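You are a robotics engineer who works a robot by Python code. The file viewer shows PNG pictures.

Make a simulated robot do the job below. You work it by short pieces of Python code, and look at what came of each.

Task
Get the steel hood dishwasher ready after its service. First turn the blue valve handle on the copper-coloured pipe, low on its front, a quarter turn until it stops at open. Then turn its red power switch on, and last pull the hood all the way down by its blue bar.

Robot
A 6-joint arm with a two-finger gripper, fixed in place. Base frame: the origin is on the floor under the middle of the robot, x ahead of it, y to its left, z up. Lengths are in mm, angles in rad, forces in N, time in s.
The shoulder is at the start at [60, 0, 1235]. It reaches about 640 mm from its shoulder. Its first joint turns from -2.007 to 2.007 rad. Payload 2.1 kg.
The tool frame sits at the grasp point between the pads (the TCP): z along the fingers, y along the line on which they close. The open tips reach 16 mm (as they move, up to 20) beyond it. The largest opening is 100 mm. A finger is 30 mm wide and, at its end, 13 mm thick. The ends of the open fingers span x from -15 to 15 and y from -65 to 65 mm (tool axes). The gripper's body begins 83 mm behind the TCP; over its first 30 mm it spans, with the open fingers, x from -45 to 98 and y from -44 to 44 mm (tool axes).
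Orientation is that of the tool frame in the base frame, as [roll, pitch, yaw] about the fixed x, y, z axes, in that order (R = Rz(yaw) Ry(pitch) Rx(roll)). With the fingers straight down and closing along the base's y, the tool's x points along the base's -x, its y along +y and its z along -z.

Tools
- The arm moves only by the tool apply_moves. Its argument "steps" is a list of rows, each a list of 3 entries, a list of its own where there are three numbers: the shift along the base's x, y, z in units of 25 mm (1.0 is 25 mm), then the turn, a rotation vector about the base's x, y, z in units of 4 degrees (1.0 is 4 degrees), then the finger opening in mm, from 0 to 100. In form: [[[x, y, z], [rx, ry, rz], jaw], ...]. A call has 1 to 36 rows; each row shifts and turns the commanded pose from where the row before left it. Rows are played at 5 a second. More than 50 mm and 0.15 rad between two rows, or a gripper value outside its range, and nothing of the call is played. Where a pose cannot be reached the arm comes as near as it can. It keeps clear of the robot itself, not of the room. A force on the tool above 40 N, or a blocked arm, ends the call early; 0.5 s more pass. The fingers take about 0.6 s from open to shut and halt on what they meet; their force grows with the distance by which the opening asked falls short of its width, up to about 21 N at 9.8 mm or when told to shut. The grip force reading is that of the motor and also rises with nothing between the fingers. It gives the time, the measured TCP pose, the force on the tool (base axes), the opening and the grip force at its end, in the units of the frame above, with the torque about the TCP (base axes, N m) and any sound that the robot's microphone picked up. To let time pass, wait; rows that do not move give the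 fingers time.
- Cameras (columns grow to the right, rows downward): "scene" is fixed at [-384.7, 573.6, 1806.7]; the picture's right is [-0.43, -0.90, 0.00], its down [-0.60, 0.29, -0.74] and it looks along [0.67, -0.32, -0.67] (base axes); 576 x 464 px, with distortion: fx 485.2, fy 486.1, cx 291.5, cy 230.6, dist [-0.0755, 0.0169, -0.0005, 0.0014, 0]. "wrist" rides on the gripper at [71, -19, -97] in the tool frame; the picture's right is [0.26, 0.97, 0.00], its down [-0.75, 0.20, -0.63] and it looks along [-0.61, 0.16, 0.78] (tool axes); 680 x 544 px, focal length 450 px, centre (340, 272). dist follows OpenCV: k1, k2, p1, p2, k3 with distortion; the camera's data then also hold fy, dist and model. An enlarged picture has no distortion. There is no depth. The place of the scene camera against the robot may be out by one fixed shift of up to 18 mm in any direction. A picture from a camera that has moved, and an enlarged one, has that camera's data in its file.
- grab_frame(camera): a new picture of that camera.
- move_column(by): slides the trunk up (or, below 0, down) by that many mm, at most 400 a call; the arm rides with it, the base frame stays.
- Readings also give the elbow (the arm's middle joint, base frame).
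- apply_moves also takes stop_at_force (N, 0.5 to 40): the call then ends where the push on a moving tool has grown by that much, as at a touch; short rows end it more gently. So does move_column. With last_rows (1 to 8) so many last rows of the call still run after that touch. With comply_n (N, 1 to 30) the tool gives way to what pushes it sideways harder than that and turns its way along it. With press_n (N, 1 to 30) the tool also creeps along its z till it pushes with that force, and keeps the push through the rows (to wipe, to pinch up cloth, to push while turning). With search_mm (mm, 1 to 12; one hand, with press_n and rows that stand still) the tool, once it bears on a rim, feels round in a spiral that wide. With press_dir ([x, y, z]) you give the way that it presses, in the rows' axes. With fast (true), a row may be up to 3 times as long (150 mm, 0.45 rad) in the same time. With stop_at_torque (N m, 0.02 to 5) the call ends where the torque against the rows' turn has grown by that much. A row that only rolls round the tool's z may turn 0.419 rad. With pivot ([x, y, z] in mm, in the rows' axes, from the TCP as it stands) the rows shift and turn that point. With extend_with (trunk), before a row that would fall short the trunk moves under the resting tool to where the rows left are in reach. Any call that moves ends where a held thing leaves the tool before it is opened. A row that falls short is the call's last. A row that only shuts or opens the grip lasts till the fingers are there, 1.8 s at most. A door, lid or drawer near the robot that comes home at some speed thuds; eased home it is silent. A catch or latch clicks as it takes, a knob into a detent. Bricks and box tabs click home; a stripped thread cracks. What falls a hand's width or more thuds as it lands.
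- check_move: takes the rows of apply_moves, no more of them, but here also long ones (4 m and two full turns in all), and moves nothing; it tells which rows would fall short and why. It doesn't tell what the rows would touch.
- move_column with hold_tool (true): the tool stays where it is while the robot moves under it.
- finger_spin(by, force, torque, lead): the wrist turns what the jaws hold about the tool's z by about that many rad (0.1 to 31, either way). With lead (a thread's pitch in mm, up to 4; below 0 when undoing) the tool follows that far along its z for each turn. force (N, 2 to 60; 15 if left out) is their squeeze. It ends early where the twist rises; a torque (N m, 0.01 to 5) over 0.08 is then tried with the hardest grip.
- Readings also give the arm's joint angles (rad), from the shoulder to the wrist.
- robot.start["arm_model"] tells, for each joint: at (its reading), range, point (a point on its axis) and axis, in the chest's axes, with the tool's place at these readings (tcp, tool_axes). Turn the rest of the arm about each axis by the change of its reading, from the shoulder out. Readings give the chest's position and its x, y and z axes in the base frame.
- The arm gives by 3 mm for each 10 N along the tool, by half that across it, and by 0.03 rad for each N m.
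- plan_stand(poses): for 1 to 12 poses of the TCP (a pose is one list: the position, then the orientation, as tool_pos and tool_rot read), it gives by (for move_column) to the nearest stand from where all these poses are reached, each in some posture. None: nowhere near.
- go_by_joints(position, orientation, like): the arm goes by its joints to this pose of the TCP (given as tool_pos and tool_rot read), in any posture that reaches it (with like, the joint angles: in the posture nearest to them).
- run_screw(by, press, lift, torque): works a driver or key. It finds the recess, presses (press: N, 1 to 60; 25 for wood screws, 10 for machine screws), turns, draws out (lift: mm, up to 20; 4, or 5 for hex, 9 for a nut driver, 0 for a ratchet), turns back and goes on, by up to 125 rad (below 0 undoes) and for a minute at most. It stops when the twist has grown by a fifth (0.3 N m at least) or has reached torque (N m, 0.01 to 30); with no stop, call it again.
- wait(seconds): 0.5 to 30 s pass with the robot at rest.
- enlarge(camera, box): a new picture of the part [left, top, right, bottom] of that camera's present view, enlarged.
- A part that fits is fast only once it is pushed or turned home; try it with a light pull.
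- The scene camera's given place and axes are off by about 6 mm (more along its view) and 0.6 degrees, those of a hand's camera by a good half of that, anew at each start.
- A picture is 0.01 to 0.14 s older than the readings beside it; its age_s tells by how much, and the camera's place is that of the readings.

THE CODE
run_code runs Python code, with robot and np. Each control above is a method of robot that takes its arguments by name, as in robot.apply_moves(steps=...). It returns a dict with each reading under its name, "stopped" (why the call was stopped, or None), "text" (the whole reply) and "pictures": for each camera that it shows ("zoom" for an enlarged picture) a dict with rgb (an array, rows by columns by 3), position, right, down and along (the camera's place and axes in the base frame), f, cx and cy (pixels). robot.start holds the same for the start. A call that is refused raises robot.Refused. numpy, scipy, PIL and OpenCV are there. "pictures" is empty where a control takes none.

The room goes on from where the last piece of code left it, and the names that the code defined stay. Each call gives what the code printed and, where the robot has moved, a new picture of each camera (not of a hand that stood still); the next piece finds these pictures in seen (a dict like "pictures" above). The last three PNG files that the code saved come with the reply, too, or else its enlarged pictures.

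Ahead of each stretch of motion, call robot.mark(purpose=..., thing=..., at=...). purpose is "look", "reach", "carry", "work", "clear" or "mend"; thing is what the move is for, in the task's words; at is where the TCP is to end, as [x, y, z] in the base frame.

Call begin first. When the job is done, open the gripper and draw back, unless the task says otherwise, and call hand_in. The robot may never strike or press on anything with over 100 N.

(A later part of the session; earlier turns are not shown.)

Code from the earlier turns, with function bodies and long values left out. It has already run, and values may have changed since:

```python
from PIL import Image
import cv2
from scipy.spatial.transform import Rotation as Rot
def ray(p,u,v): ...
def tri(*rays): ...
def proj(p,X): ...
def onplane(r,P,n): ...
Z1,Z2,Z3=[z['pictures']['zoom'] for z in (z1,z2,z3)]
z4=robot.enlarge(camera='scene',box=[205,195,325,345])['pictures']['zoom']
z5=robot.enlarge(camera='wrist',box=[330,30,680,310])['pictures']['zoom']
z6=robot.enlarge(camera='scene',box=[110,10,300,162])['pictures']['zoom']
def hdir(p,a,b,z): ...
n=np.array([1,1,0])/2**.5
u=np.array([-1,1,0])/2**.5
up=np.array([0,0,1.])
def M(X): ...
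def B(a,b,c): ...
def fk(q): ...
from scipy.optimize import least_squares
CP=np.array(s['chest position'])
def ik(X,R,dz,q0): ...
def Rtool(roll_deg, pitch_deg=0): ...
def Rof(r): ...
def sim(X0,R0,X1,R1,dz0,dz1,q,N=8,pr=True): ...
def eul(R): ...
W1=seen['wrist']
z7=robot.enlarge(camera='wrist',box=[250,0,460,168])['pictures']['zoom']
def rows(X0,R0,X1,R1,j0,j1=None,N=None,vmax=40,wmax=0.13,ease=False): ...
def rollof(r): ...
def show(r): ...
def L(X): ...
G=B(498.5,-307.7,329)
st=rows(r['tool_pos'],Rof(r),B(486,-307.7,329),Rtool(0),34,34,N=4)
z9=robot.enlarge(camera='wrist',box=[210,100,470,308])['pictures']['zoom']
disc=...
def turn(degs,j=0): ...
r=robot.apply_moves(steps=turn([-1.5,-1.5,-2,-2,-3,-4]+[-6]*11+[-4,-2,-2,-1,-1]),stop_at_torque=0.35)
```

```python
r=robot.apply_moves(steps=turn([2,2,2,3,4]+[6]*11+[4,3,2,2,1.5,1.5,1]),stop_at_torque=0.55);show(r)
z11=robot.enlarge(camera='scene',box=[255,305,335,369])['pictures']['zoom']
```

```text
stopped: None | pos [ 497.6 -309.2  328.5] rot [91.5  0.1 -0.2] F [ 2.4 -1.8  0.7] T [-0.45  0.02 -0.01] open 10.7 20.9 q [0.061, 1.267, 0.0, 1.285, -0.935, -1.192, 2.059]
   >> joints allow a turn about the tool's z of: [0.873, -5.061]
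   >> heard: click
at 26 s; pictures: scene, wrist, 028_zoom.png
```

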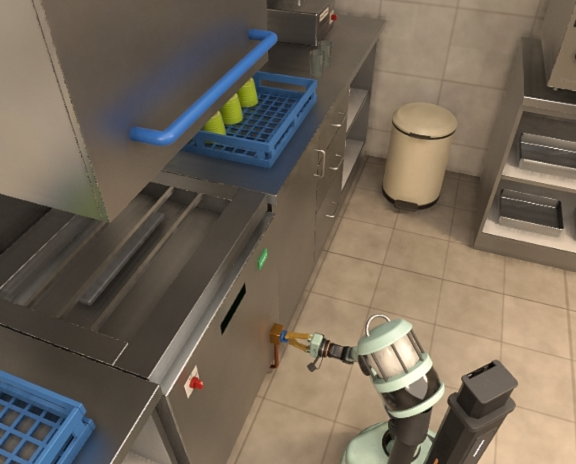

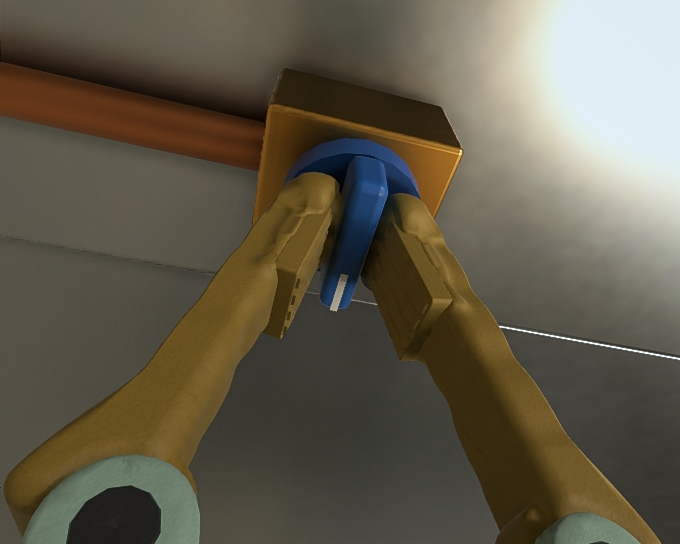

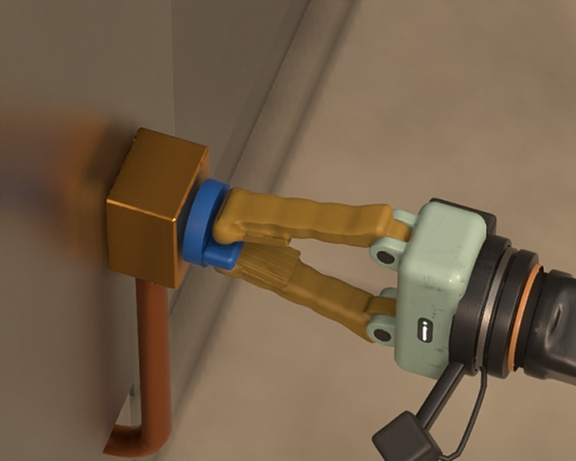

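```python
# correct the scene camera with points fixed by the hand camera
cal=[(Z1,(349,191),B(500,-308.6,349)),(Z1,(283,201),B(531,-284.4,357)),(Z1,(313,134),B(531,-332.6,357)),
(z4,(227.5,267),B(570.5,-136.5,781)),(z4,(230.5,298),B(570.3,-137,736.5)),(z4,(150,400),B(570.3,22.2,782)),(z4,(155.5,431),B(570.5,22.2,737.5))]
def adj(p,x):
    q=dict(p);Rr=Rot.from_rotvec(x[3:]).as_matrix();q['position']=p['position']+x[:3]
    for k in('right','down','along'):q[k]=Rr@p[k]
    return q
def res(x): return np.r_[np.concatenate([(proj(adj(p,x),X)-px)/p['f']*1500 for p,px,X in cal]),x[:3]/12,x[3:]/0.01]
f=least_squares(res,np.zeros(6));cx=f.x;print(cx,f.fun.round(1))
Z2c=adj(Z2,cx)
pl=[M(onplane(ray(Z2c,*q),570*n,n)) for q in [(298,100),(322,203),(234,355),(207,258)]];print(pl,np.mean(pl,0))
c=np.mean(pl,0)
def rect(p,nn,uc,zc,half=45,px=450):
    src=np.float32([proj(p,B(nn,uc+a*half,zc+b*half)) for a,b in[(1,1),(-1,1),(-1,-1),(1,-1)]])
    H=cv2.getPerspectiveTransform(src,np.float32([[0,0],[px,0],[px,px],[0,px]]))
    return cv2.warpPerspective(p['rgb'],H,(px,px))
Image.fromarray(rect(Z2c,570,c[1],c[2])).save('plate.png')
from scipy.interpolate import PchipInterpolator
def path(X0,R0,keys):
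    # keys: (row index, (n,u,z), roll, pitch, jaw)
    k=np.array([[a,*b,c,d,e] for a,b,c,d,e in keys],float);I=PchipInterpolator(k[:,0],k[:,1:])
    st=[];poses=[];X=np.array(X0,float);R=R0
    for i in range(1,int(k[-1,0])+1):
        v=I(i);X1=B(*v[:3]);R1=Rtool(v[3],v[4]);st+=rows(X,R,X1,R1,float(np.clip(v[5],0,100)),N=1);X,R=X1,R1;poses.append((X,R))
    print('max step',max(np.linalg.norm(a[0]) for a in st)*25,max(np.linalg.norm(a[1]) for a in st)*4)
    return st,poses
p0=M(r['tool_pos'])
st,poses=path(r['tool_pos'],Rof(r),[(0,p0,91.5,0,36),(2,(472,-307,331),90,0,36),(4,(462,-255,365),78,0,36),(10,(470,-5,455),33,0,36),(16,(460,c[1],450),0,0,36)])
q=r['joint angles']
for X,R in poses:
    q,e=ik(X,R,-790,q);print(M(X).round(),q,round(e,3))
print(robot.check_move(steps=st)['text'])
```

```text
[  4.901   7.18  -10.584  -0.003   0.001   0.006] [ 0.6 -0.  -0.3 -0.2 -0.  -0.2 -0.4  0.2 -0.1  0.9  0.5 -0.6 -0.3  0.
  0.4  0.6 -0.9 -0.3  0.1  0.6]
[array([570.   , 153.829, 790.005]), array([570.   , 153.821, 728.985]), array([570.   , 212.463, 731.093]), array([570.   , 212.485, 789.609])] [570.    183.149 759.923]
max step 49.02484663730986 7.985139860139861
[ 482. -309.  329.] [ 0.093  1.245  0.     1.36  -0.952 -1.238  2.019] 0.0
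[ 472. -307.  331.] [ 0.114  1.213  0.     1.431 -0.961 -1.269  1.972] 0.0
[ 465. -288.  345.] [ 0.094  1.108  0.     1.612 -0.923 -1.307  1.821] 0.0
[ 462. -255.  365.] [ 0.029  0.965  0.     1.839 -0.844 -1.342  1.611] 0.0
[ 463. -220.  383.] [-0.062  0.844  0.     2.017 -0.743 -1.362  1.427] 0.0
[ 464. -179.  403.] [-0.194  0.714  0.     2.183 -0.606 -1.369  1.244] 0.0
[ 466. -134.  422.] [-0.366  0.588  0.     2.312 -0.43  -1.351  1.066] 0.0
[468. -88. 439.] [-0.57   0.484  0.     2.387 -0.223 -1.306  0.886] 0.0
[469. -44. 451.] [-0.779  0.42   0.     2.406 -0.006 -1.255  0.697] 0.0
[470.  -5. 455.] [-0.965  0.409  0.     2.383  0.191 -1.227  0.511] 0.0
[470.  30. 455.] [-1.123  0.431  0.     2.336  0.361 -1.218  0.337] 0.0
[469.  64. 455.] [-1.262  0.464  0.     2.265  0.513 -1.207  0.165] 0.0
[467.  96. 454.] [-1.38   0.507  0.     2.178  0.646 -1.197 -0.005] 0.0
[465. 127. 454.] [-1.481  0.557  0.     2.077  0.762 -1.189 -0.172] 0.0
[463. 156. 452.] [-1.565  0.613  0.     1.968  0.862 -1.184 -0.333] 0.0
[460. 183. 450.] [-1.637  0.675  0.     1.853  0.949 -1.181 -0.487] 0.0
every row is in reach
at 26 s; pictures: scene, wrist, plate.png
```

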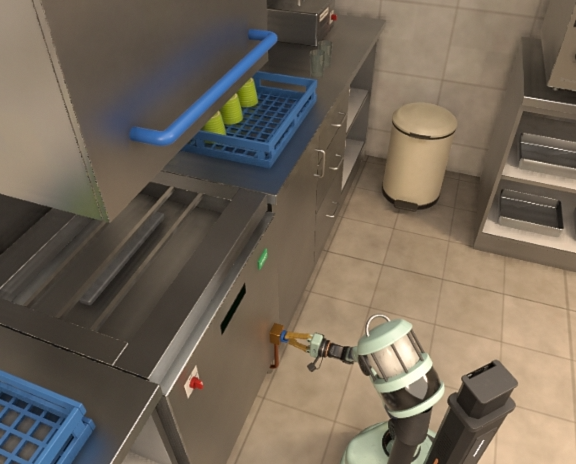

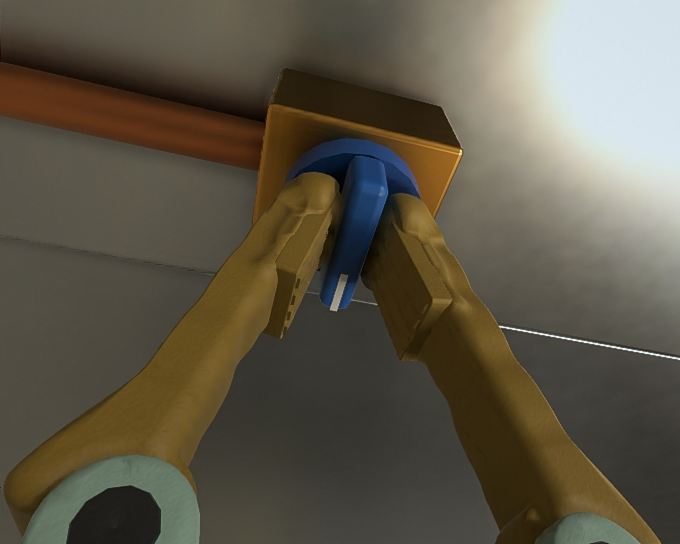

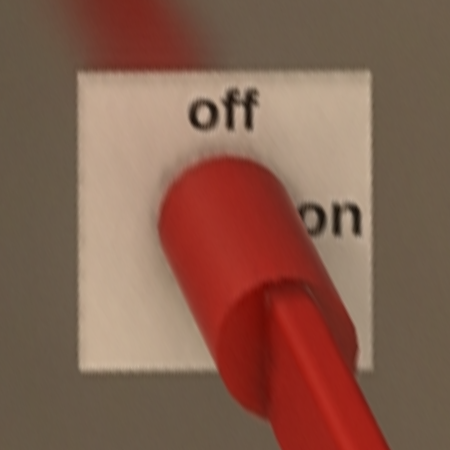

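```python
robot.mark(purpose='clear',thing='blue valve handle',at=L(B(470,-309,329)))
st=[[[0,0,0],[0,0,0],36]]+rows(r['tool_pos'],Rof(r),B(470,-309,329),Rtool(90),36,N=2)
r=robot.apply_moves(steps=st);show(r)
W5=robot.grab_frame(camera='wrist')['pictures']['wrist'];Image.fromarray(W5['rgb']).save('valve_after.png')
assert not r['stopped']
robot.mark(purpose='reach',thing='red power switch',at=L(B(535,183,760)))
st,poses=path(r['tool_pos'],Rof(r),[(0,M(r['tool_pos']),90,0,36),(3,(464,-245,370),76,0,36),(9,(472,-5,455),33,0,36),(15,(465,c[1],450),0,0,36)])
r=robot.apply_moves(steps=st);show(r)
assert not r['stopped']
W6=robot.grab_frame(camera='wrist')['pictures']['wrist']
pp=proj(W6,B(555,183,760));print(pp)
r=robot.move_column(by=float(760-r['tool_pos'][2]));show(r)
W7=robot.grab_frame(camera='wrist')['pictures']['wrist']
pp=proj(W7,B(555,183,760));print(pp)
z12=robot.enlarge(camera='wrist',box=[int(pp[0]-110),0,int(pp[0]+110),176])['pictures']['zoom'];Image.fromarray(z12['rgb']).save('z12.png')
z13=robot.enlarge(camera='scene',box=[255,305,335,369])['pictures']['zoom'];Image.fromarray(z13['rgb']).save('z13.png')
```

```text
stopped: None | pos [ 472.4 -308.4  329.6] rot [91.5 -0.2  0.1] F [ 0.1 -0.2 -0.8] T [0.01 0.   0.03] open 35.4 0.1 q [0.119, 1.215, 0.0, 1.438, -0.96, -1.281, 1.986]
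   >> joints allow a turn about the tool's z of: [0.873, -4.887]
max step 47.629047418403744 7.7998875565570405
stopped: None | pos [463.  182.7 452.7] rot [-0.4  0.2 -0.1] F [-0.2 -0.1 -0.7] T [0.   0.   0.01] open 35.4 0.0 q [-1.639, 0.677, 0.0, 1.84, 0.956, -1.178, -0.508]
   >> joints allow a turn about the tool's z of: [3.491, -2.443]
[243.024 471.204]
stopped: None | pos [464.9 183.7 759.1] rot [-0.2  0.1  0.2] F [-0.8 -0.9  0.3] T [ 0.03  0.01 -0.03] open 35.4 0.1 q [-1.639, 0.681, 0.0, 1.841, 0.951, -1.178, -0.501]
[340.135 132.203]
at 35 s; pictures: scene, wrist, valve_after.png, z12.png, z13.png
```

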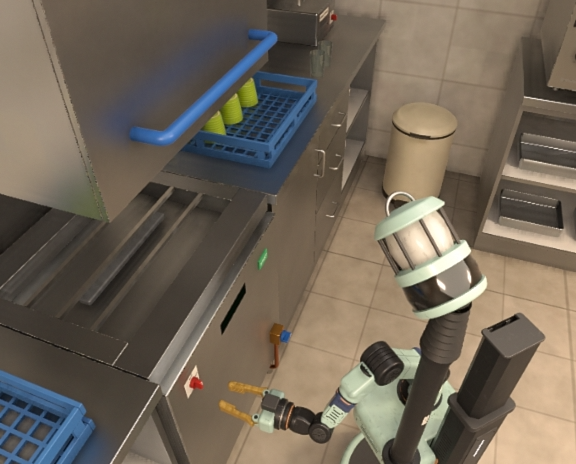

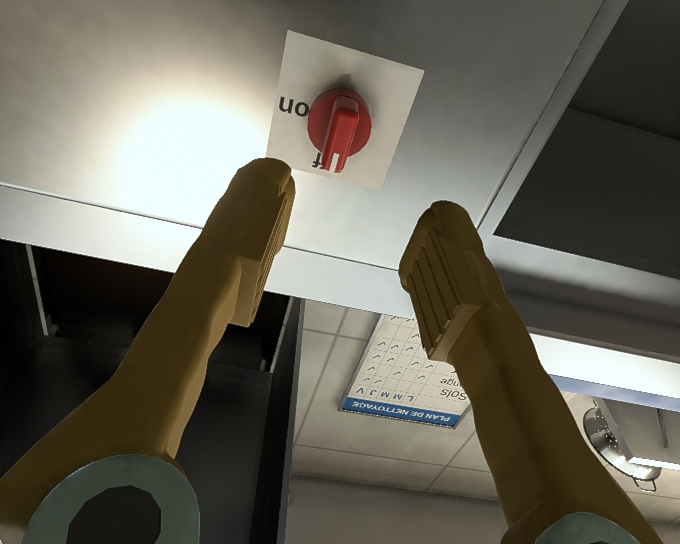

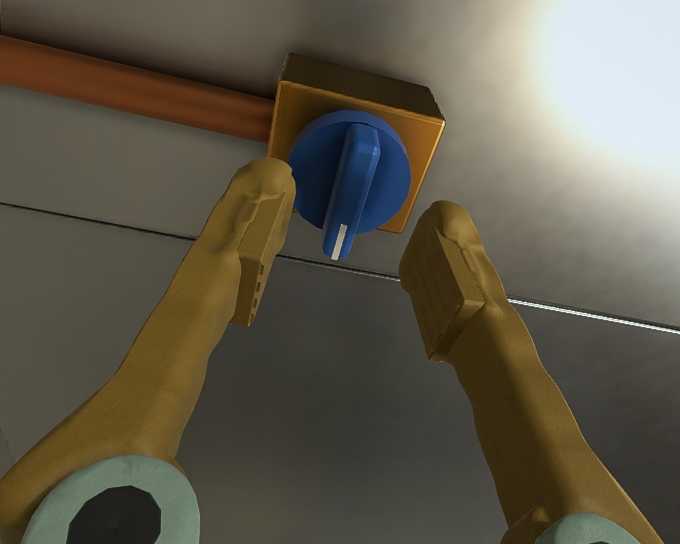

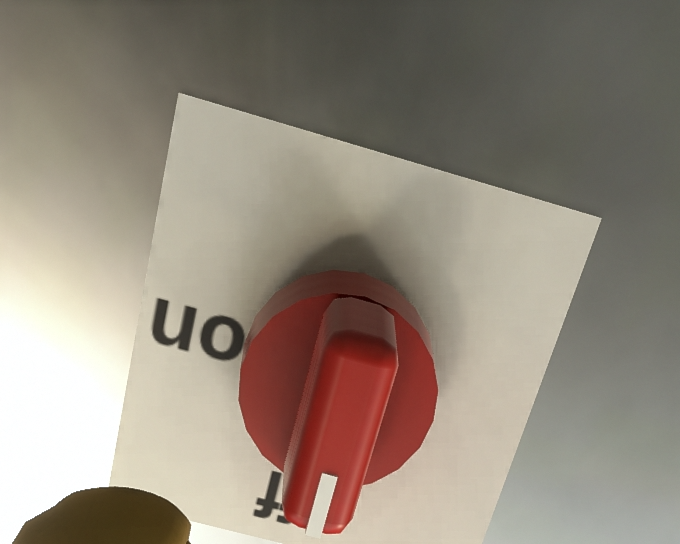

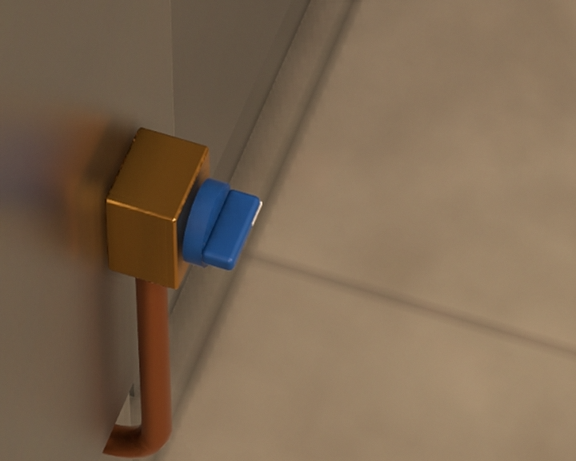

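```python
for nm,a,b in [('plate far bot',(322,203),(179,93)),('plate near bot',(234,355),(601,218)),('mark top',(339,229),(314,535)),('mark bot',(342,249),(329,475))]:
    X,e=tri(ray(Z2c,*a),ray(z12,*b));print(nm,M(X),e)
for dd in (568,570,572):
    P=[M(onplane(ray(W7,*q),dd*n,n)) for q in [(288,30),(424,70.5),(381,189)]];print(P,(P[0]+P[2])/2)
disc=[(240,400),(250,440),(272,468),(400,472),(425,442),(437,395),(425,345),(395,310),(335,294),(280,308),(250,345)]
for dd in (555,558,561):
    P=np.array([M(onplane(ray(z12,*q),dd*n,n))[1:] for q in disc])
    f=least_squares(lambda x:np.linalg.norm(P-x[:2],axis=1)-x[2],[183,760,12]);print(dd,f.x,f.fun.std())
print('tab root top',M(onplane(ray(Z2c,297,208),183.3*u,u)))
Image.fromarray(W6['rgb']).save('w6.png')
```

```text
plate far bot [569.601 153.702 730.027] [0.6, 0.6]
plate near bot [570.244 212.227 730.456] [0.0, 0.0]
mark top [542.724 182.542 773.705] [0.4, 0.4]
mark bot [542.346 182.959 764.171] [0.4, 0.4]
[array([568.   , 153.285, 729.895]), array([568.   , 211.534, 730.008]), array([568.   , 211.733, 787.859])] [568.    182.509 758.877]
[array([570.   , 153.188, 730.313]), array([570.   , 212.018, 730.427]), array([570.   , 212.219, 788.855])] [570.    182.703 759.584]
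[array([572.   , 153.091, 730.73 ]), array([572.   , 212.502, 730.846]), array([572.   , 212.704, 789.85 ])] [572.    182.898 760.29 ]
555 [182.236 758.494  13.894] 0.19887548818042966
558 [182.543 759.621  14.116] 0.20205481641662074
561 [182.851 760.748  14.338] 0.20523414465283119
tab root top [555.978 183.3   780.276]
at 35 s; pictures: w6.png
```

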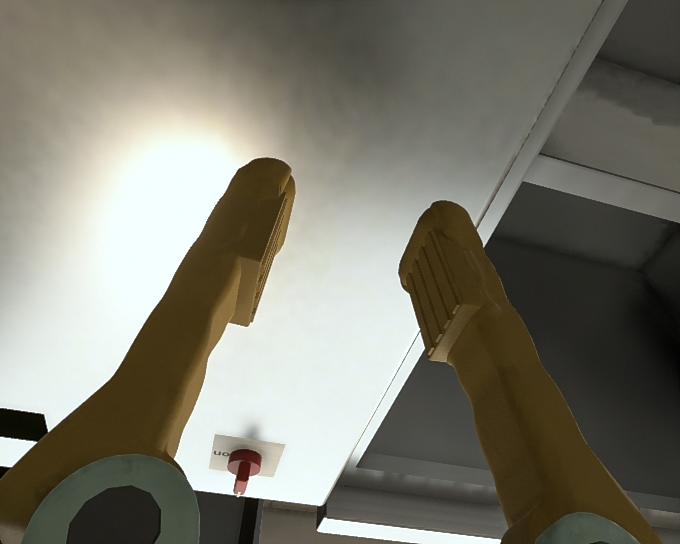

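```python
G=B(536.5,181.9,759.2)
robot.mark(purpose='reach',thing='red power switch',at=L(G))
A=B(526,181.9,759.2)
r=robot.apply_moves(steps=rows(r['tool_pos'],Rof(r),A,Rtool(0),28,N=4));show(r)
r=robot.apply_moves(steps=rows(A,Rtool(0),G,Rtool(0),28,N=2),stop_at_force=6);show(r)
z14=robot.enlarge(camera='wrist',box=[230,120,450,296])['pictures']['zoom']
z15=robot.enlarge(camera='scene',box=[170,355,245,415])['pictures']['zoom']
```

```text
stopped: None | pos [525.3 180.9 759.8] rot [-0.6  0.1 -0.3] F [ 0.4 -0.4  0.1] T [0.02 0.02 0.03] open 27.6 0.0 q [-1.503, 0.822, 0.0, 1.527, 0.895, -1.009, -0.604]
   >> joints allow a turn about the tool's z of: [3.491, -2.269]
stopped: None | pos [536.4 180.2 760.4] rot [-0.6  0.1 -0.1] F [0.5 0.8 0.7] T [ 0.03 -0.04  0.03] open 27.6 0.0 q [-1.484, 0.852, 0.0, 1.464, 0.89, -0.976, -0.623]
   >> joints allow a turn about the tool's z of: [3.491, -2.269]
at 37 s; pictures: scene, wrist, 043_zoom.png, 044_zoom.png
```

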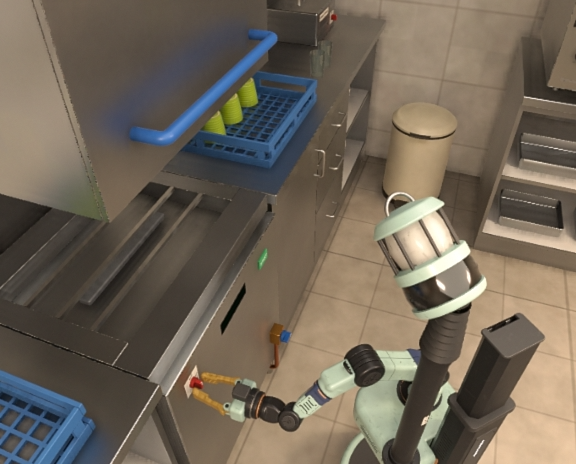

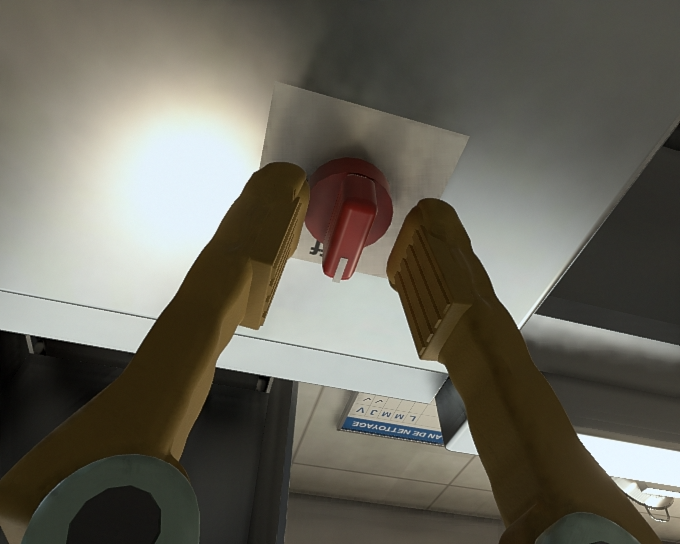

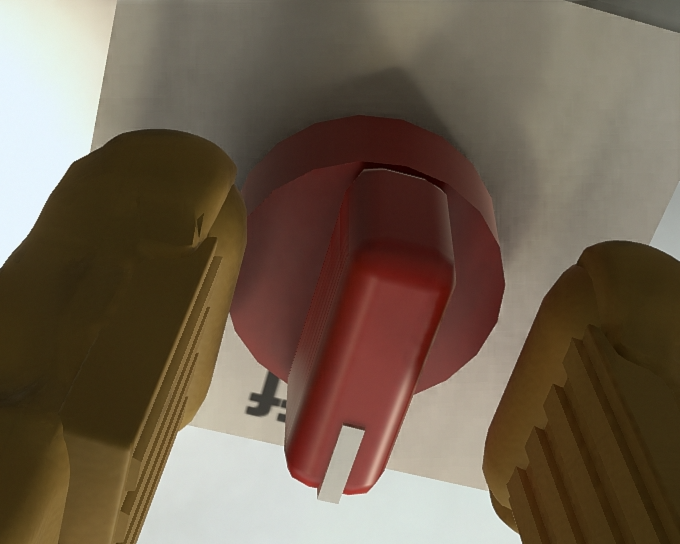

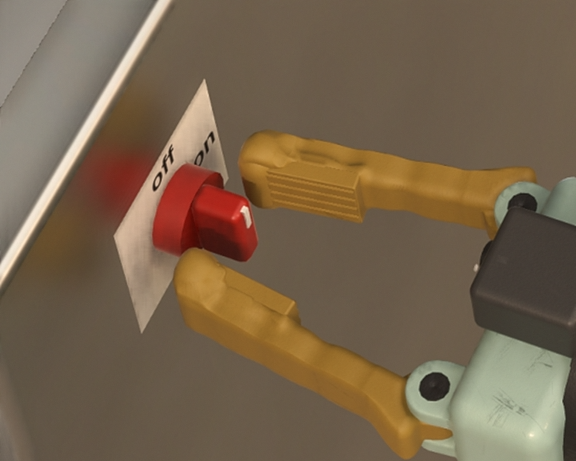

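```python
r=robot.apply_moves(steps=[[list(map(float,B(0.3,1.0,-0.8)/25)),[0,0,0],0]]);show(r)
robot.mark(purpose='work',thing='red power switch',at=L(r['tool_pos']))
r=robot.apply_moves(steps=turn([2,3,5]+[6]*11+[5,4,2.5,2,1,1]),stop_at_torque=0.4);show(r)
z15=robot.enlarge(camera='scene',box=[170,355,245,415])['pictures']['zoom']
```

```text
stopped: None | pos [536.3 179.9 759.1] rot [-0.4  0.2 -0.5] F [-0.6 -5.9 -0.4] T [-0.01 -0.05 -0.02] open 10.1 20.9 q [-1.485, 0.859, 0.0, 1.452, 0.904, -0.977, -0.63]
   >> joints allow a turn about the tool's z of: [3.491, -2.269]
stopped: None | pos [536.3 180.5 761.1] rot [90.8  0.  -0.3] F [ 1.1 -3.1  2.7] T [-0.24 -0.08 -0.02] open 10.1 21.0 q [-1.484, 0.857, 0.0, 1.452, 0.897, -0.97, 0.963]
   >> joints allow a turn about the tool's z of: [1.92, -4.014]
   >> heard: click
at 43 s; pictures: scene, wrist, 048_zoom.png
```

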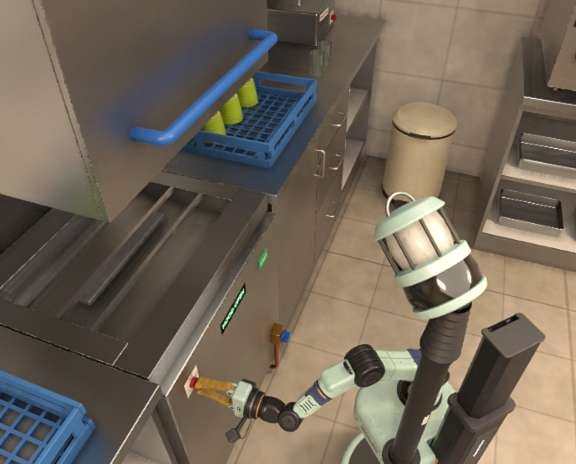

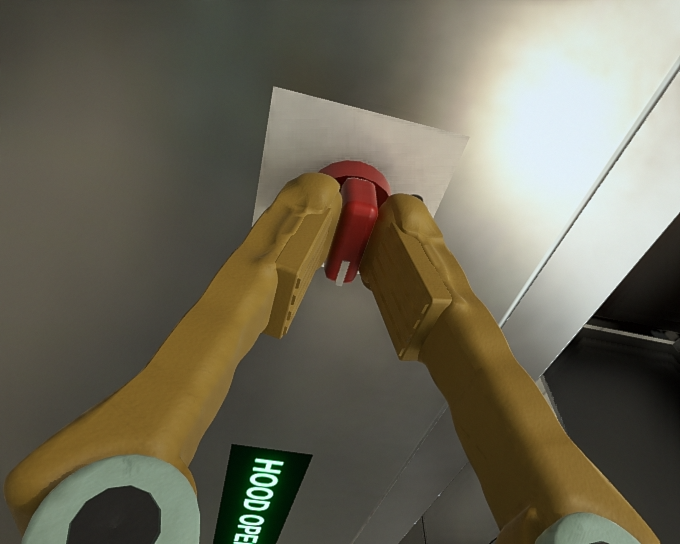

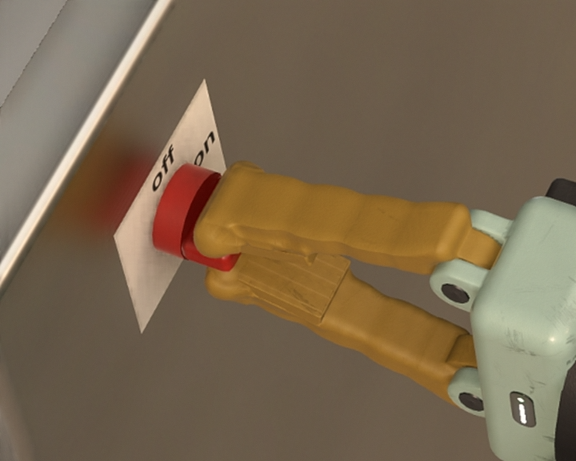

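```python
z6c=adj(z6,cx)
for nm,a,b in [('bar root far',(426,80),(293,401)),('bar corner far',(494,89),(290,458)),('hood corner far',(480,159),(192,308))]:
    X,e=tri(ray(z6c,*a),ray(W1,*b));print(nm,M(X),e)
o1,a1=ray(z6c,470,118);_,a2=ray(z6c,210,362);o2,b1=ray(W1,320,461);_,b2=ray(W1,520,489)
n1=np.cross(a1,a2);n2=np.cross(b1,b2);d=np.cross(n1,n2);print(M(d/np.linalg.norm(d)))
bar=M(np.linalg.solve(np.array([n1,n2,u]),[n1@o1,n2@o2,-57]));print(bar)
print('lip',M(tri(ray(adj(z4,cx),319,55),ray(z5,36,410))[0]))
dz=r['chest position'][2]-CP[2];print(dz,r['trunk travel left (down, up)'])
PIT=-15
Rb=Rtool(90,PIT);print(M(Rb[:,2]))
pre=bar-70*M(Rb[:,2]);print(pre)
st,poses=path(B(510,180.5,761),Rtool(90),[(0,(510,180.5,761),90,0,40),(3,(480,125,830),90,-4,55),(11,pre-[0,0,400],90,PIT,70)])
q=r['joint angles']
for X,R in poses:
    q,e=ik(X,R,dz,q);print(M(X).round(),q,round(e,3))
q=sim(B(*pre),Rb,B(*bar),Rb,dz+400,dz+400,q,2)
q=sim(B(*bar),Rb,B(*bar)-500*up,Rb,dz+400,dz+400,q,10)
q=sim(B(*bar)-480*up,Rb,B(*bar)-480*up-80*n,Rb,dz+400,dz+400,q,2)
print(robot.check_move(steps=rows(r['tool_pos'],Rof(r),B(510,180.5,761),Rtool(90),40,N=1)+st)['text'])
zt=robot.enlarge(camera='scene',box=[0,160,290,392])['pictures']['zoom']
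```

```text
bar root far [ 577.244 -276.962 1422.287] [1.7, 1.7]
bar corner far [ 522.513 -274.179 1423.928] [2.4, 2.4]
hood corner far [ 578.167 -376.694 1325.031] [1.7, 1.7]
[-0.002 -1.    -0.004]
[ 520.73   -57.    1423.127]
lip [ 575.27  -384.392  837.57 ]
-481.69999999999993 [-389.0, 601.0]
[ 0.966 -0.     0.259]
[ 453.115  -57.    1405.01 ]
max step 33.08291255897903 1.400858824436223
[498. 163. 784.] [-1.502  0.652  0.     1.758  0.85  -1.063  1.045] 0.0
[488. 144. 807.] [-1.478  0.531  0.     1.879  0.813 -1.071  1.063] 0.0
[480. 125. 830.] [-1.44   0.418  0.     1.972  0.771 -1.059  1.073] 0.0
[475. 105. 852.] [-1.389  0.311  0.     2.041  0.721 -1.029  1.081] 0.0
[470.  84. 875.] [-1.329  0.208  0.     2.094  0.665 -0.983  1.09 ] 0.0
[465.  62. 897.] [-1.258  0.111  0.     2.13   0.6   -0.922  1.107] 0.0
[461.  40. 919.] [-1.173  0.023  0.     2.146  0.521 -0.847  1.14 ] 0.0
[458.  17. 941.] [-1.075 -0.052  0.     2.142  0.419 -0.762  1.203] 0.0
[455.  -7. 962.] [-0.964 -0.108  0.     2.117  0.282 -0.674  1.31 ] 0.0
[454. -32. 984.] [-0.842 -0.142  0.     2.069  0.098 -0.596  1.476] 0.0
[ 453.  -57. 1005.] [-0.714 -0.15   0.     1.997 -0.133 -0.543  1.703] 0.0
   0.5 [-0.725 -0.001  0.     1.794 -0.126 -0.488  1.698] 0.0
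   1.0 [-0.732  0.153  0.     1.561 -0.13  -0.408  1.704] 0.0
   0.1 [-0.732  0.179  0.     1.773 -0.085 -0.646  1.653] 0.0
   0.2 [-0.732  0.257  0.     1.926 -0.067 -0.876  1.627] 0.0
   0.3 [-0.732  0.381  0.     2.024 -0.058 -1.097  1.611] 0.0
   0.4 [-0.732  0.546  0.     2.066 -0.053 -1.304  1.599] 0.0
   0.5 [-0.732  0.739  0.     2.052 -0.052 -1.482  1.589] 0.0
   0.6 [-0.732  0.948  0.     1.981 -0.052 -1.621  1.582] 0.0
   0.7 [-0.732  1.165  0.     1.855 -0.052 -1.711  1.577] 0.0
   0.8 [-0.732  1.386  0.     1.673 -0.052 -1.75   1.575] 0.0
   0.9 [-0.732  1.617  0.     1.425 -0.052 -1.733  1.576] 0.0
   1.0 [-0.732  1.883  0.     1.066 -0.052 -1.64   1.581] 0.0
   0.5 [-0.723  1.732  0.     1.479 -0.064 -1.902  1.566] 0.0
   1.0 [-0.693  1.715  0.     1.636 -0.112 -2.007  1.544] 0.081
every row is in reach
at 43 s; pictures: scene, wrist, 051_zoom.png
```

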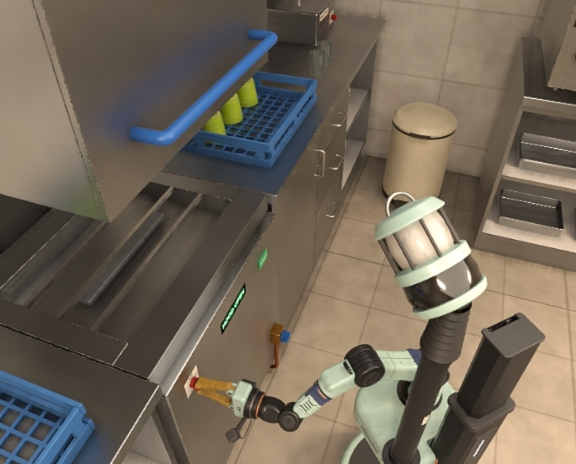

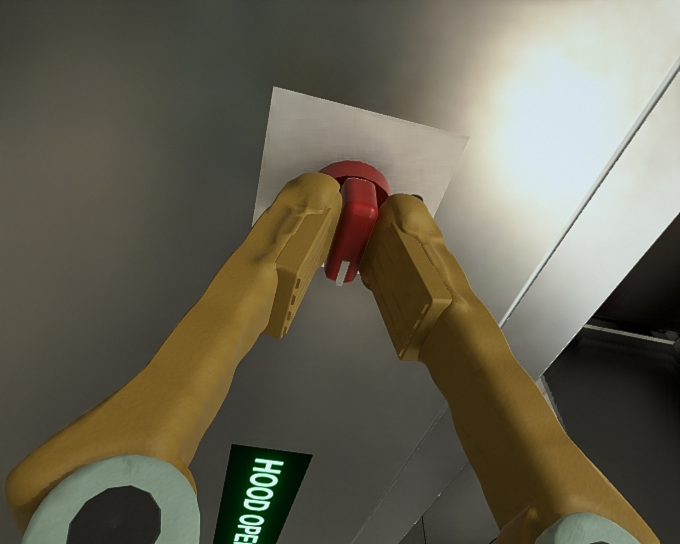

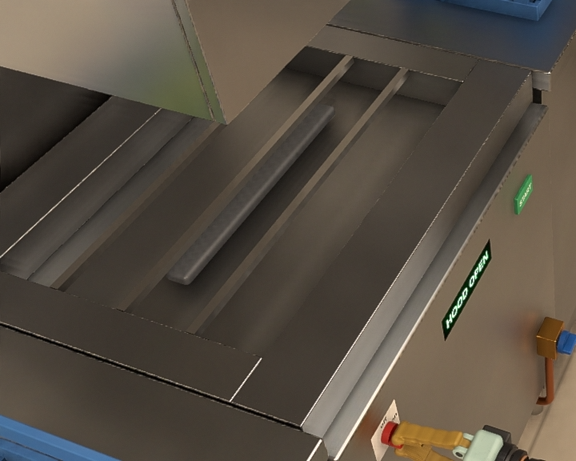

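```python
robot.mark(purpose='clear',thing='red power switch',at=L(B(510,180.5,761)))
r=robot.apply_moves(steps=[[[0,0,0],[0,0,0],36]]+rows(r['tool_pos'],Rof(r),B(510,180.5,761),Rtool(90),36,N=2));show(r)
assert not r['stopped']
Image.fromarray(robot.grab_frame(camera='wrist')['pictures']['wrist']['rgb']).save('switch_after.png')
robot.mark(purpose='reach',thing="hood's blue bar",at=L(B(*bar)))
st,poses=path(r['tool_pos'],Rof(r),[(0,M(r['tool_pos']),90,0,36),(3,(478,115,840),90,-4,55),(9,pre-[0,0,400],90,PIT,64)])
r=robot.apply_moves(steps=st);show(r)
assert not r['stopped']
r=robot.move_column(by=400);show(r)
z16=robot.enlarge(camera='scene',box=[120,10,340,186])['pictures']['zoom'];Image.fromarray(z16['rgb']).save('z16.png')
```

```text
stopped: None | pos [507.6 182.3 757.2] rot [90.3  0.4  0.3] F [ 0.4 -0.6 -0.1] T [0.04 0.01 0.01] open 36.2 0.1 q [-1.534, 0.777, 0.0, 1.635, 0.887, -1.058, 1.03]
   >> joints allow a turn about the tool's z of: [1.92, -4.014]
max step 42.24298577500707 2.1087164750957874
stopped: None | pos [ 454.4  -57.  1006.3] rot [ 89.4 -12.   11.1] F [ 0.5 -0.1  0.4] T [-0.01  0.01  0.  ] open 64.8 0.1 q [-0.742, -0.168, 0.0, 2.004, -0.07, -0.531, 1.635]
   >> joints allow a turn about the tool's z of: [1.222, -4.712]
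stopped: None | pos [ 455.7  -56.7 1404.7] rot [ 89.4 -12.   11.1] F [-0.4  0.3 -0.9] T [ 0.01 -0.01  0.02] open 64.8 0.0 q [-0.749, -0.171, 0.0, 2.009, -0.056, -0.531, 1.621]
at 53 s; pictures: scene, wrist, switch_after.png, z16.png
```

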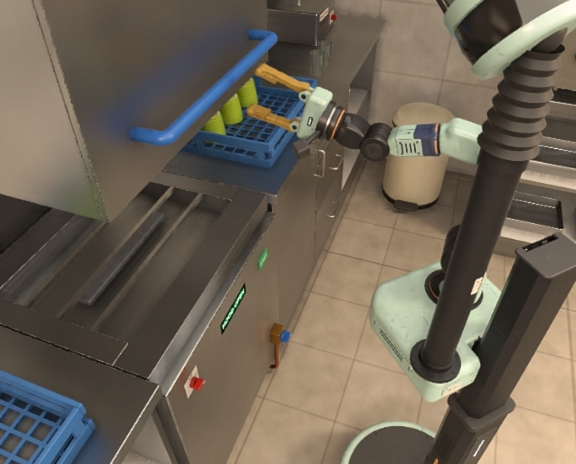

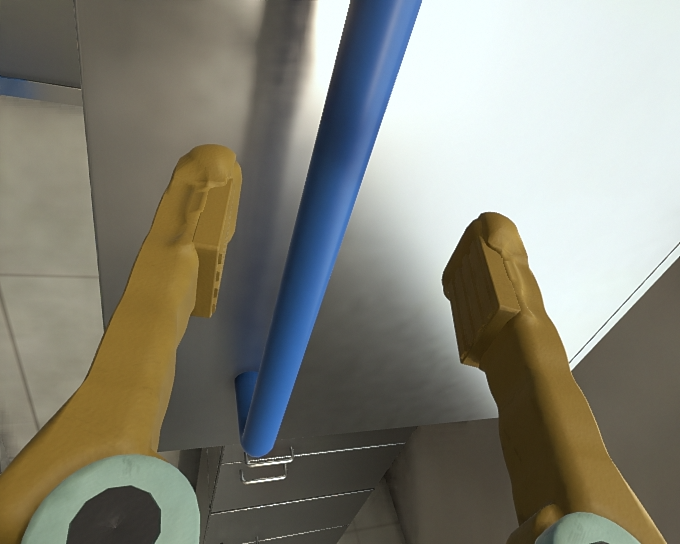

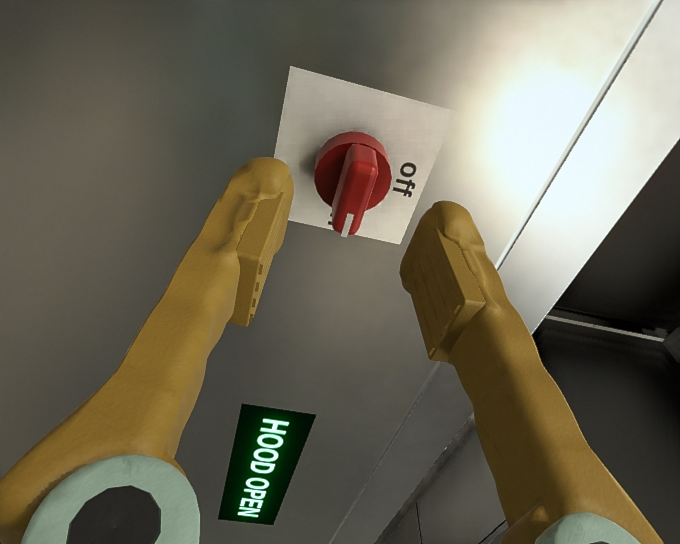

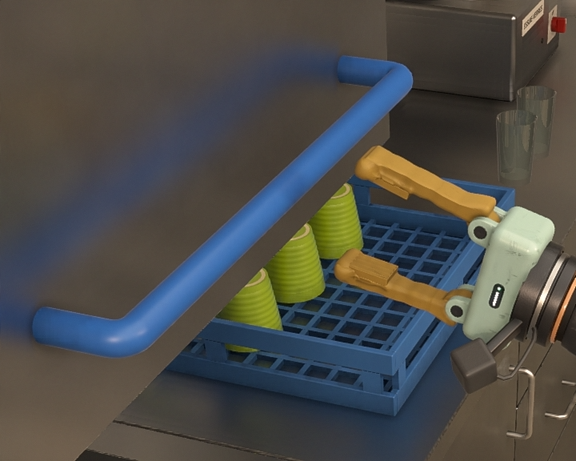

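```python
W8=seen['wrist']
o3,c1=ray(W8,385,2);_,c2=ray(W8,271,400);n3=np.cross(c1,c2)
bar2=M(np.linalg.solve(np.array([n3,n2,u]),[n3@o3,n2@o2,-57]));bar3=M(np.linalg.solve(np.array([n3,n1,u]),[n3@o3,n1@o1,-57]));print(bar2,bar3)
assert np.linalg.norm(bar2-bar)<6
G=B(*((bar2+bar3)/2))+2*Rb[:,2]
r=robot.apply_moves(steps=rows(r['tool_pos'],Rof(r),G,Rb,64,52,N=4,ease=True));show(r)
assert not r['stopped']
r=robot.apply_moves(steps=[[[0,0,0],[0,0,0],0]]);show(r)
z16=robot.enlarge(camera='scene',box=[160,40,300,152])['pictures']['zoom']
print(robot.check_move(steps=[[[0,0,-1.0],[0,0,0],0]]*20)['text'])
```

```text
[ 521.036  -57.    1423.685] [ 520.412  -57.    1423.436]
stopped: None | pos [ 522.1  -55.6 1425.3] rot [ 89.3 -11.9  12.1] F [ 0.4 -0.1  0. ] T [ 0.01  0.02 -0.02] open 51.9 0.1 q [-0.752, 0.127, 0.0, 1.583, -0.089, -0.412, 1.656]
   >> joints allow a turn about the tool's z of: [1.222, -4.712]
stopped: None | pos [ 523.8  -56.9 1420.1] rot [ 89.5 -11.4  11.7] F [-2.6 -1.1 -6.8] T [-0.02  0.06  0.03] open 13.1 20.3 q [-0.752, 0.124, 0.0, 1.592, -0.089, -0.408, 1.658]
   >> mean force: [-0.44, -0.42, -2.41]
   >> joints allow a turn about the tool's z of: [1.222, -4.712]
every row is in reach
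at 56 s; pictures: scene, wrist, 061_zoom.png
```

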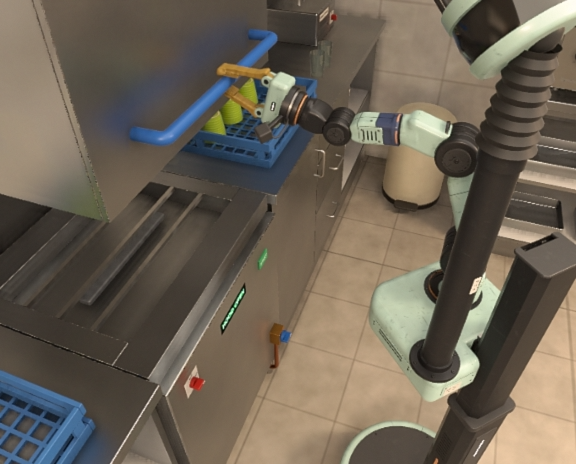

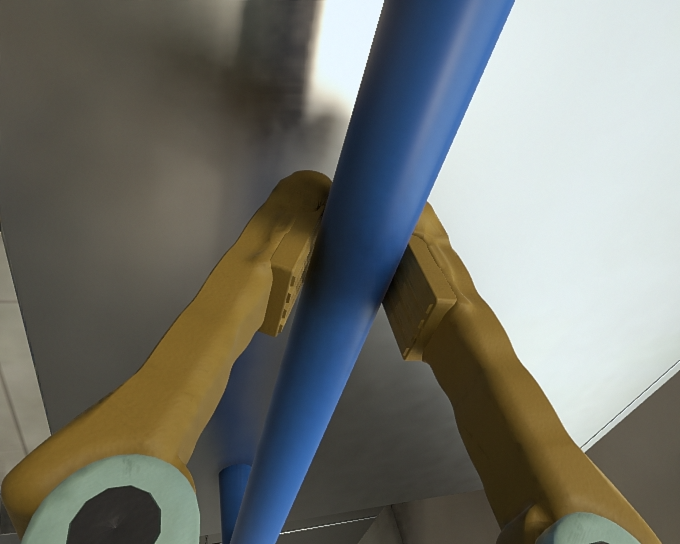

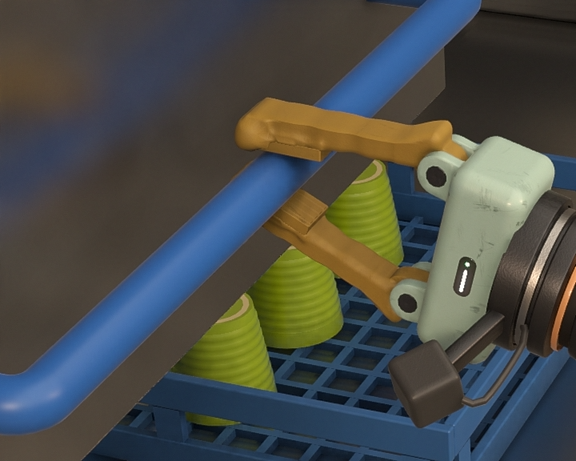

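```python
robot.mark(purpose='work',thing="hood's blue bar",at=L(B(523,-57,990)))
dzs=[3,6,9,12]+[16]*21+[12,8,5]
print(sum(dzs),len(dzs))
r=robot.apply_moves(steps=[[[0,0,-d/25],[0,0,0],0] for d in dzs]);show(r)
z17=robot.enlarge(camera='scene',box=[80,170,370,402])['pictures']['zoom']
```

```text
391 28
stopped: None | pos [ 522.2  -55.9 1041.4] rot [ 89.3 -13.   13.1] F [ 5.9 -2.5 14. ] T [-0.03 -0.2   0.01] open 13.1 21.0 q [-0.749, 1.321, 0.0, 1.73, -0.04, -1.773, 1.571]
   >> joints allow a turn about the tool's z of: [1.396, -4.538]
at 62 s; pictures: scene, wrist, 065_zoom.png
```

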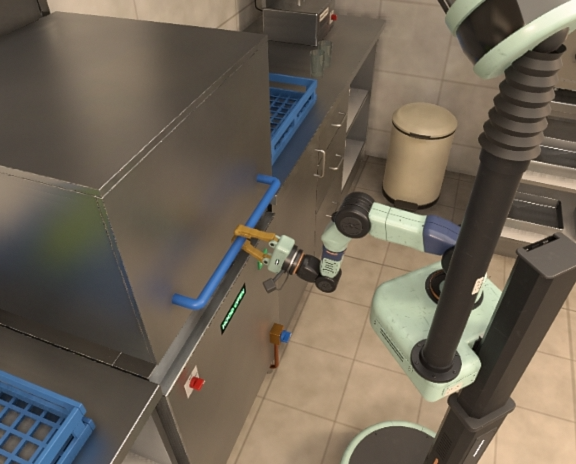

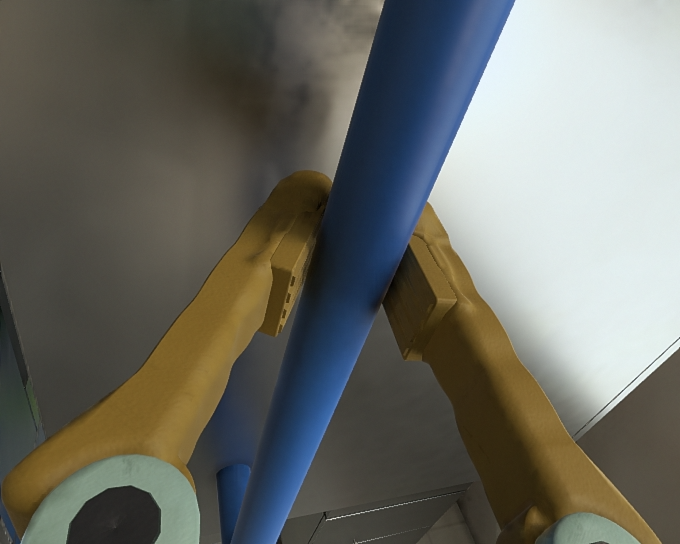

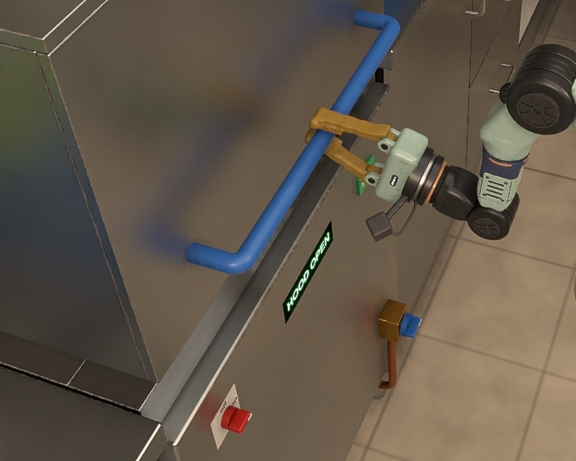

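```python
r=robot.apply_moves(steps=[[[0,0,-5/25],[0,0,0],0]]*22,stop_at_force=12);show(r)
z17=robot.enlarge(camera='scene',box=[80,190,350,406])['pictures']['zoom']
```

```text
stopped: stopped in row 11: the force on the tool changed by as much as was asked; the commanded pose now lies on the row's line, as far along as the tool got | pos [ 523.1  -56.3 1001.1] rot [ 89.3 -13.2  13.4] F [-4.7 -0.9  0. ] T [-0.06  0.09  0.02] open 13.1 21.3 q [-0.747, 1.511, 0.0, 1.541, -0.042, -1.78, 1.571]
   >> joints allow a turn about the tool's z of: [1.396, -4.538]
   >> heard: thud
   >> stopped in row 11: the force on the tool changed by as much as was asked; the commanded pose now lies on the row's line, as far along as the tool got
at 64 s; pictures: scene, wrist, 068_zoom.png
```

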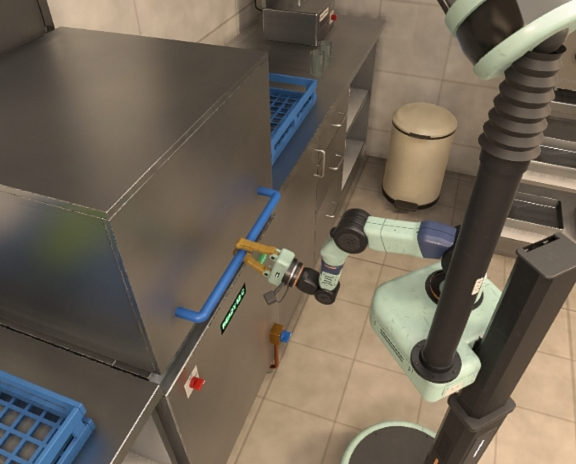

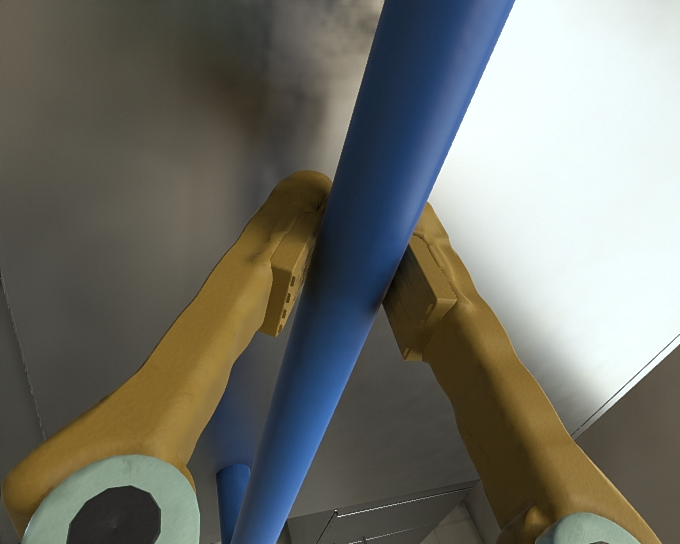

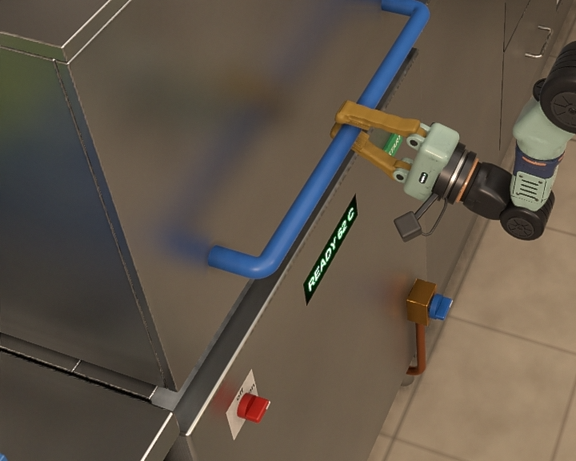

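```python
z18=robot.enlarge(camera='scene',box=[110,330,210,410])['pictures']['zoom']
z19=robot.enlarge(camera='scene',box=[165,285,225,333])['pictures']['zoom']
print(M(onplane(ray(adj(z17,cx),178,391),578*n,n)), M(onplane(ray(adj(zt,cx),227,124),578*n,n)))
print('deck corner',M(tri(ray(adj(z4,cx),293,2),ray(z5,52,497))[0]))
```

```text
[578.    260.338 903.206] [ 578.     262.816 1326.782]
deck corner [ 605.052 -390.136  894.675]
at 64 s; pictures: 070_zoom.png, 071_zoom.png
```

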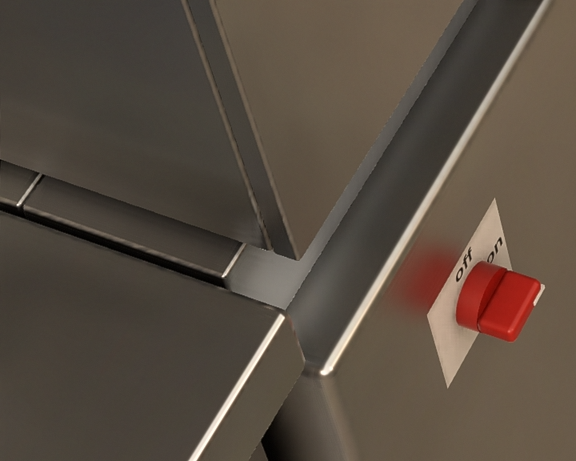

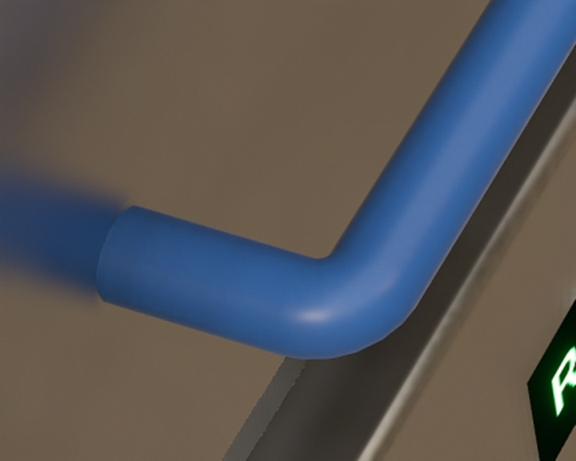

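```python
E=B(435,-56,993)
robot.mark(purpose='clear',thing="hood's blue bar",at=L(E))
st=[[[0,0,0],[0,0,0],70]]+rows(r['tool_pos'],Rof(r),E,Rtool(90,-4),70,90,N=4,ease=True)
ck=robot.check_move(steps=st)['text'];print(ck)
assert 'every row' in ck
r=robot.apply_moves(steps=st);show(r)
z20=robot.enlarge(camera='scene',box=[110,330,210,410])['pictures']['zoom']
z21=robot.enlarge(camera='scene',box=[165,265,325,393])['pictures']['zoom']
```

```text
every row is in reach
stopped: None | pos [437.8 -56.4 991. ] rot [89.8 -2.7  3. ] F [-0.3  0.6  0.2] T [ 0.01 -0.04  0.  ] open 89.5 0.0 q [-0.724, 1.333, 0.0, 2.189, -0.072, -2.019, 1.536]
   >> joints allow a turn about the tool's z of: [1.396, -4.538]
at 68 s; pictures: scene, wrist, 074_zoom.png, 075_zoom.png
```

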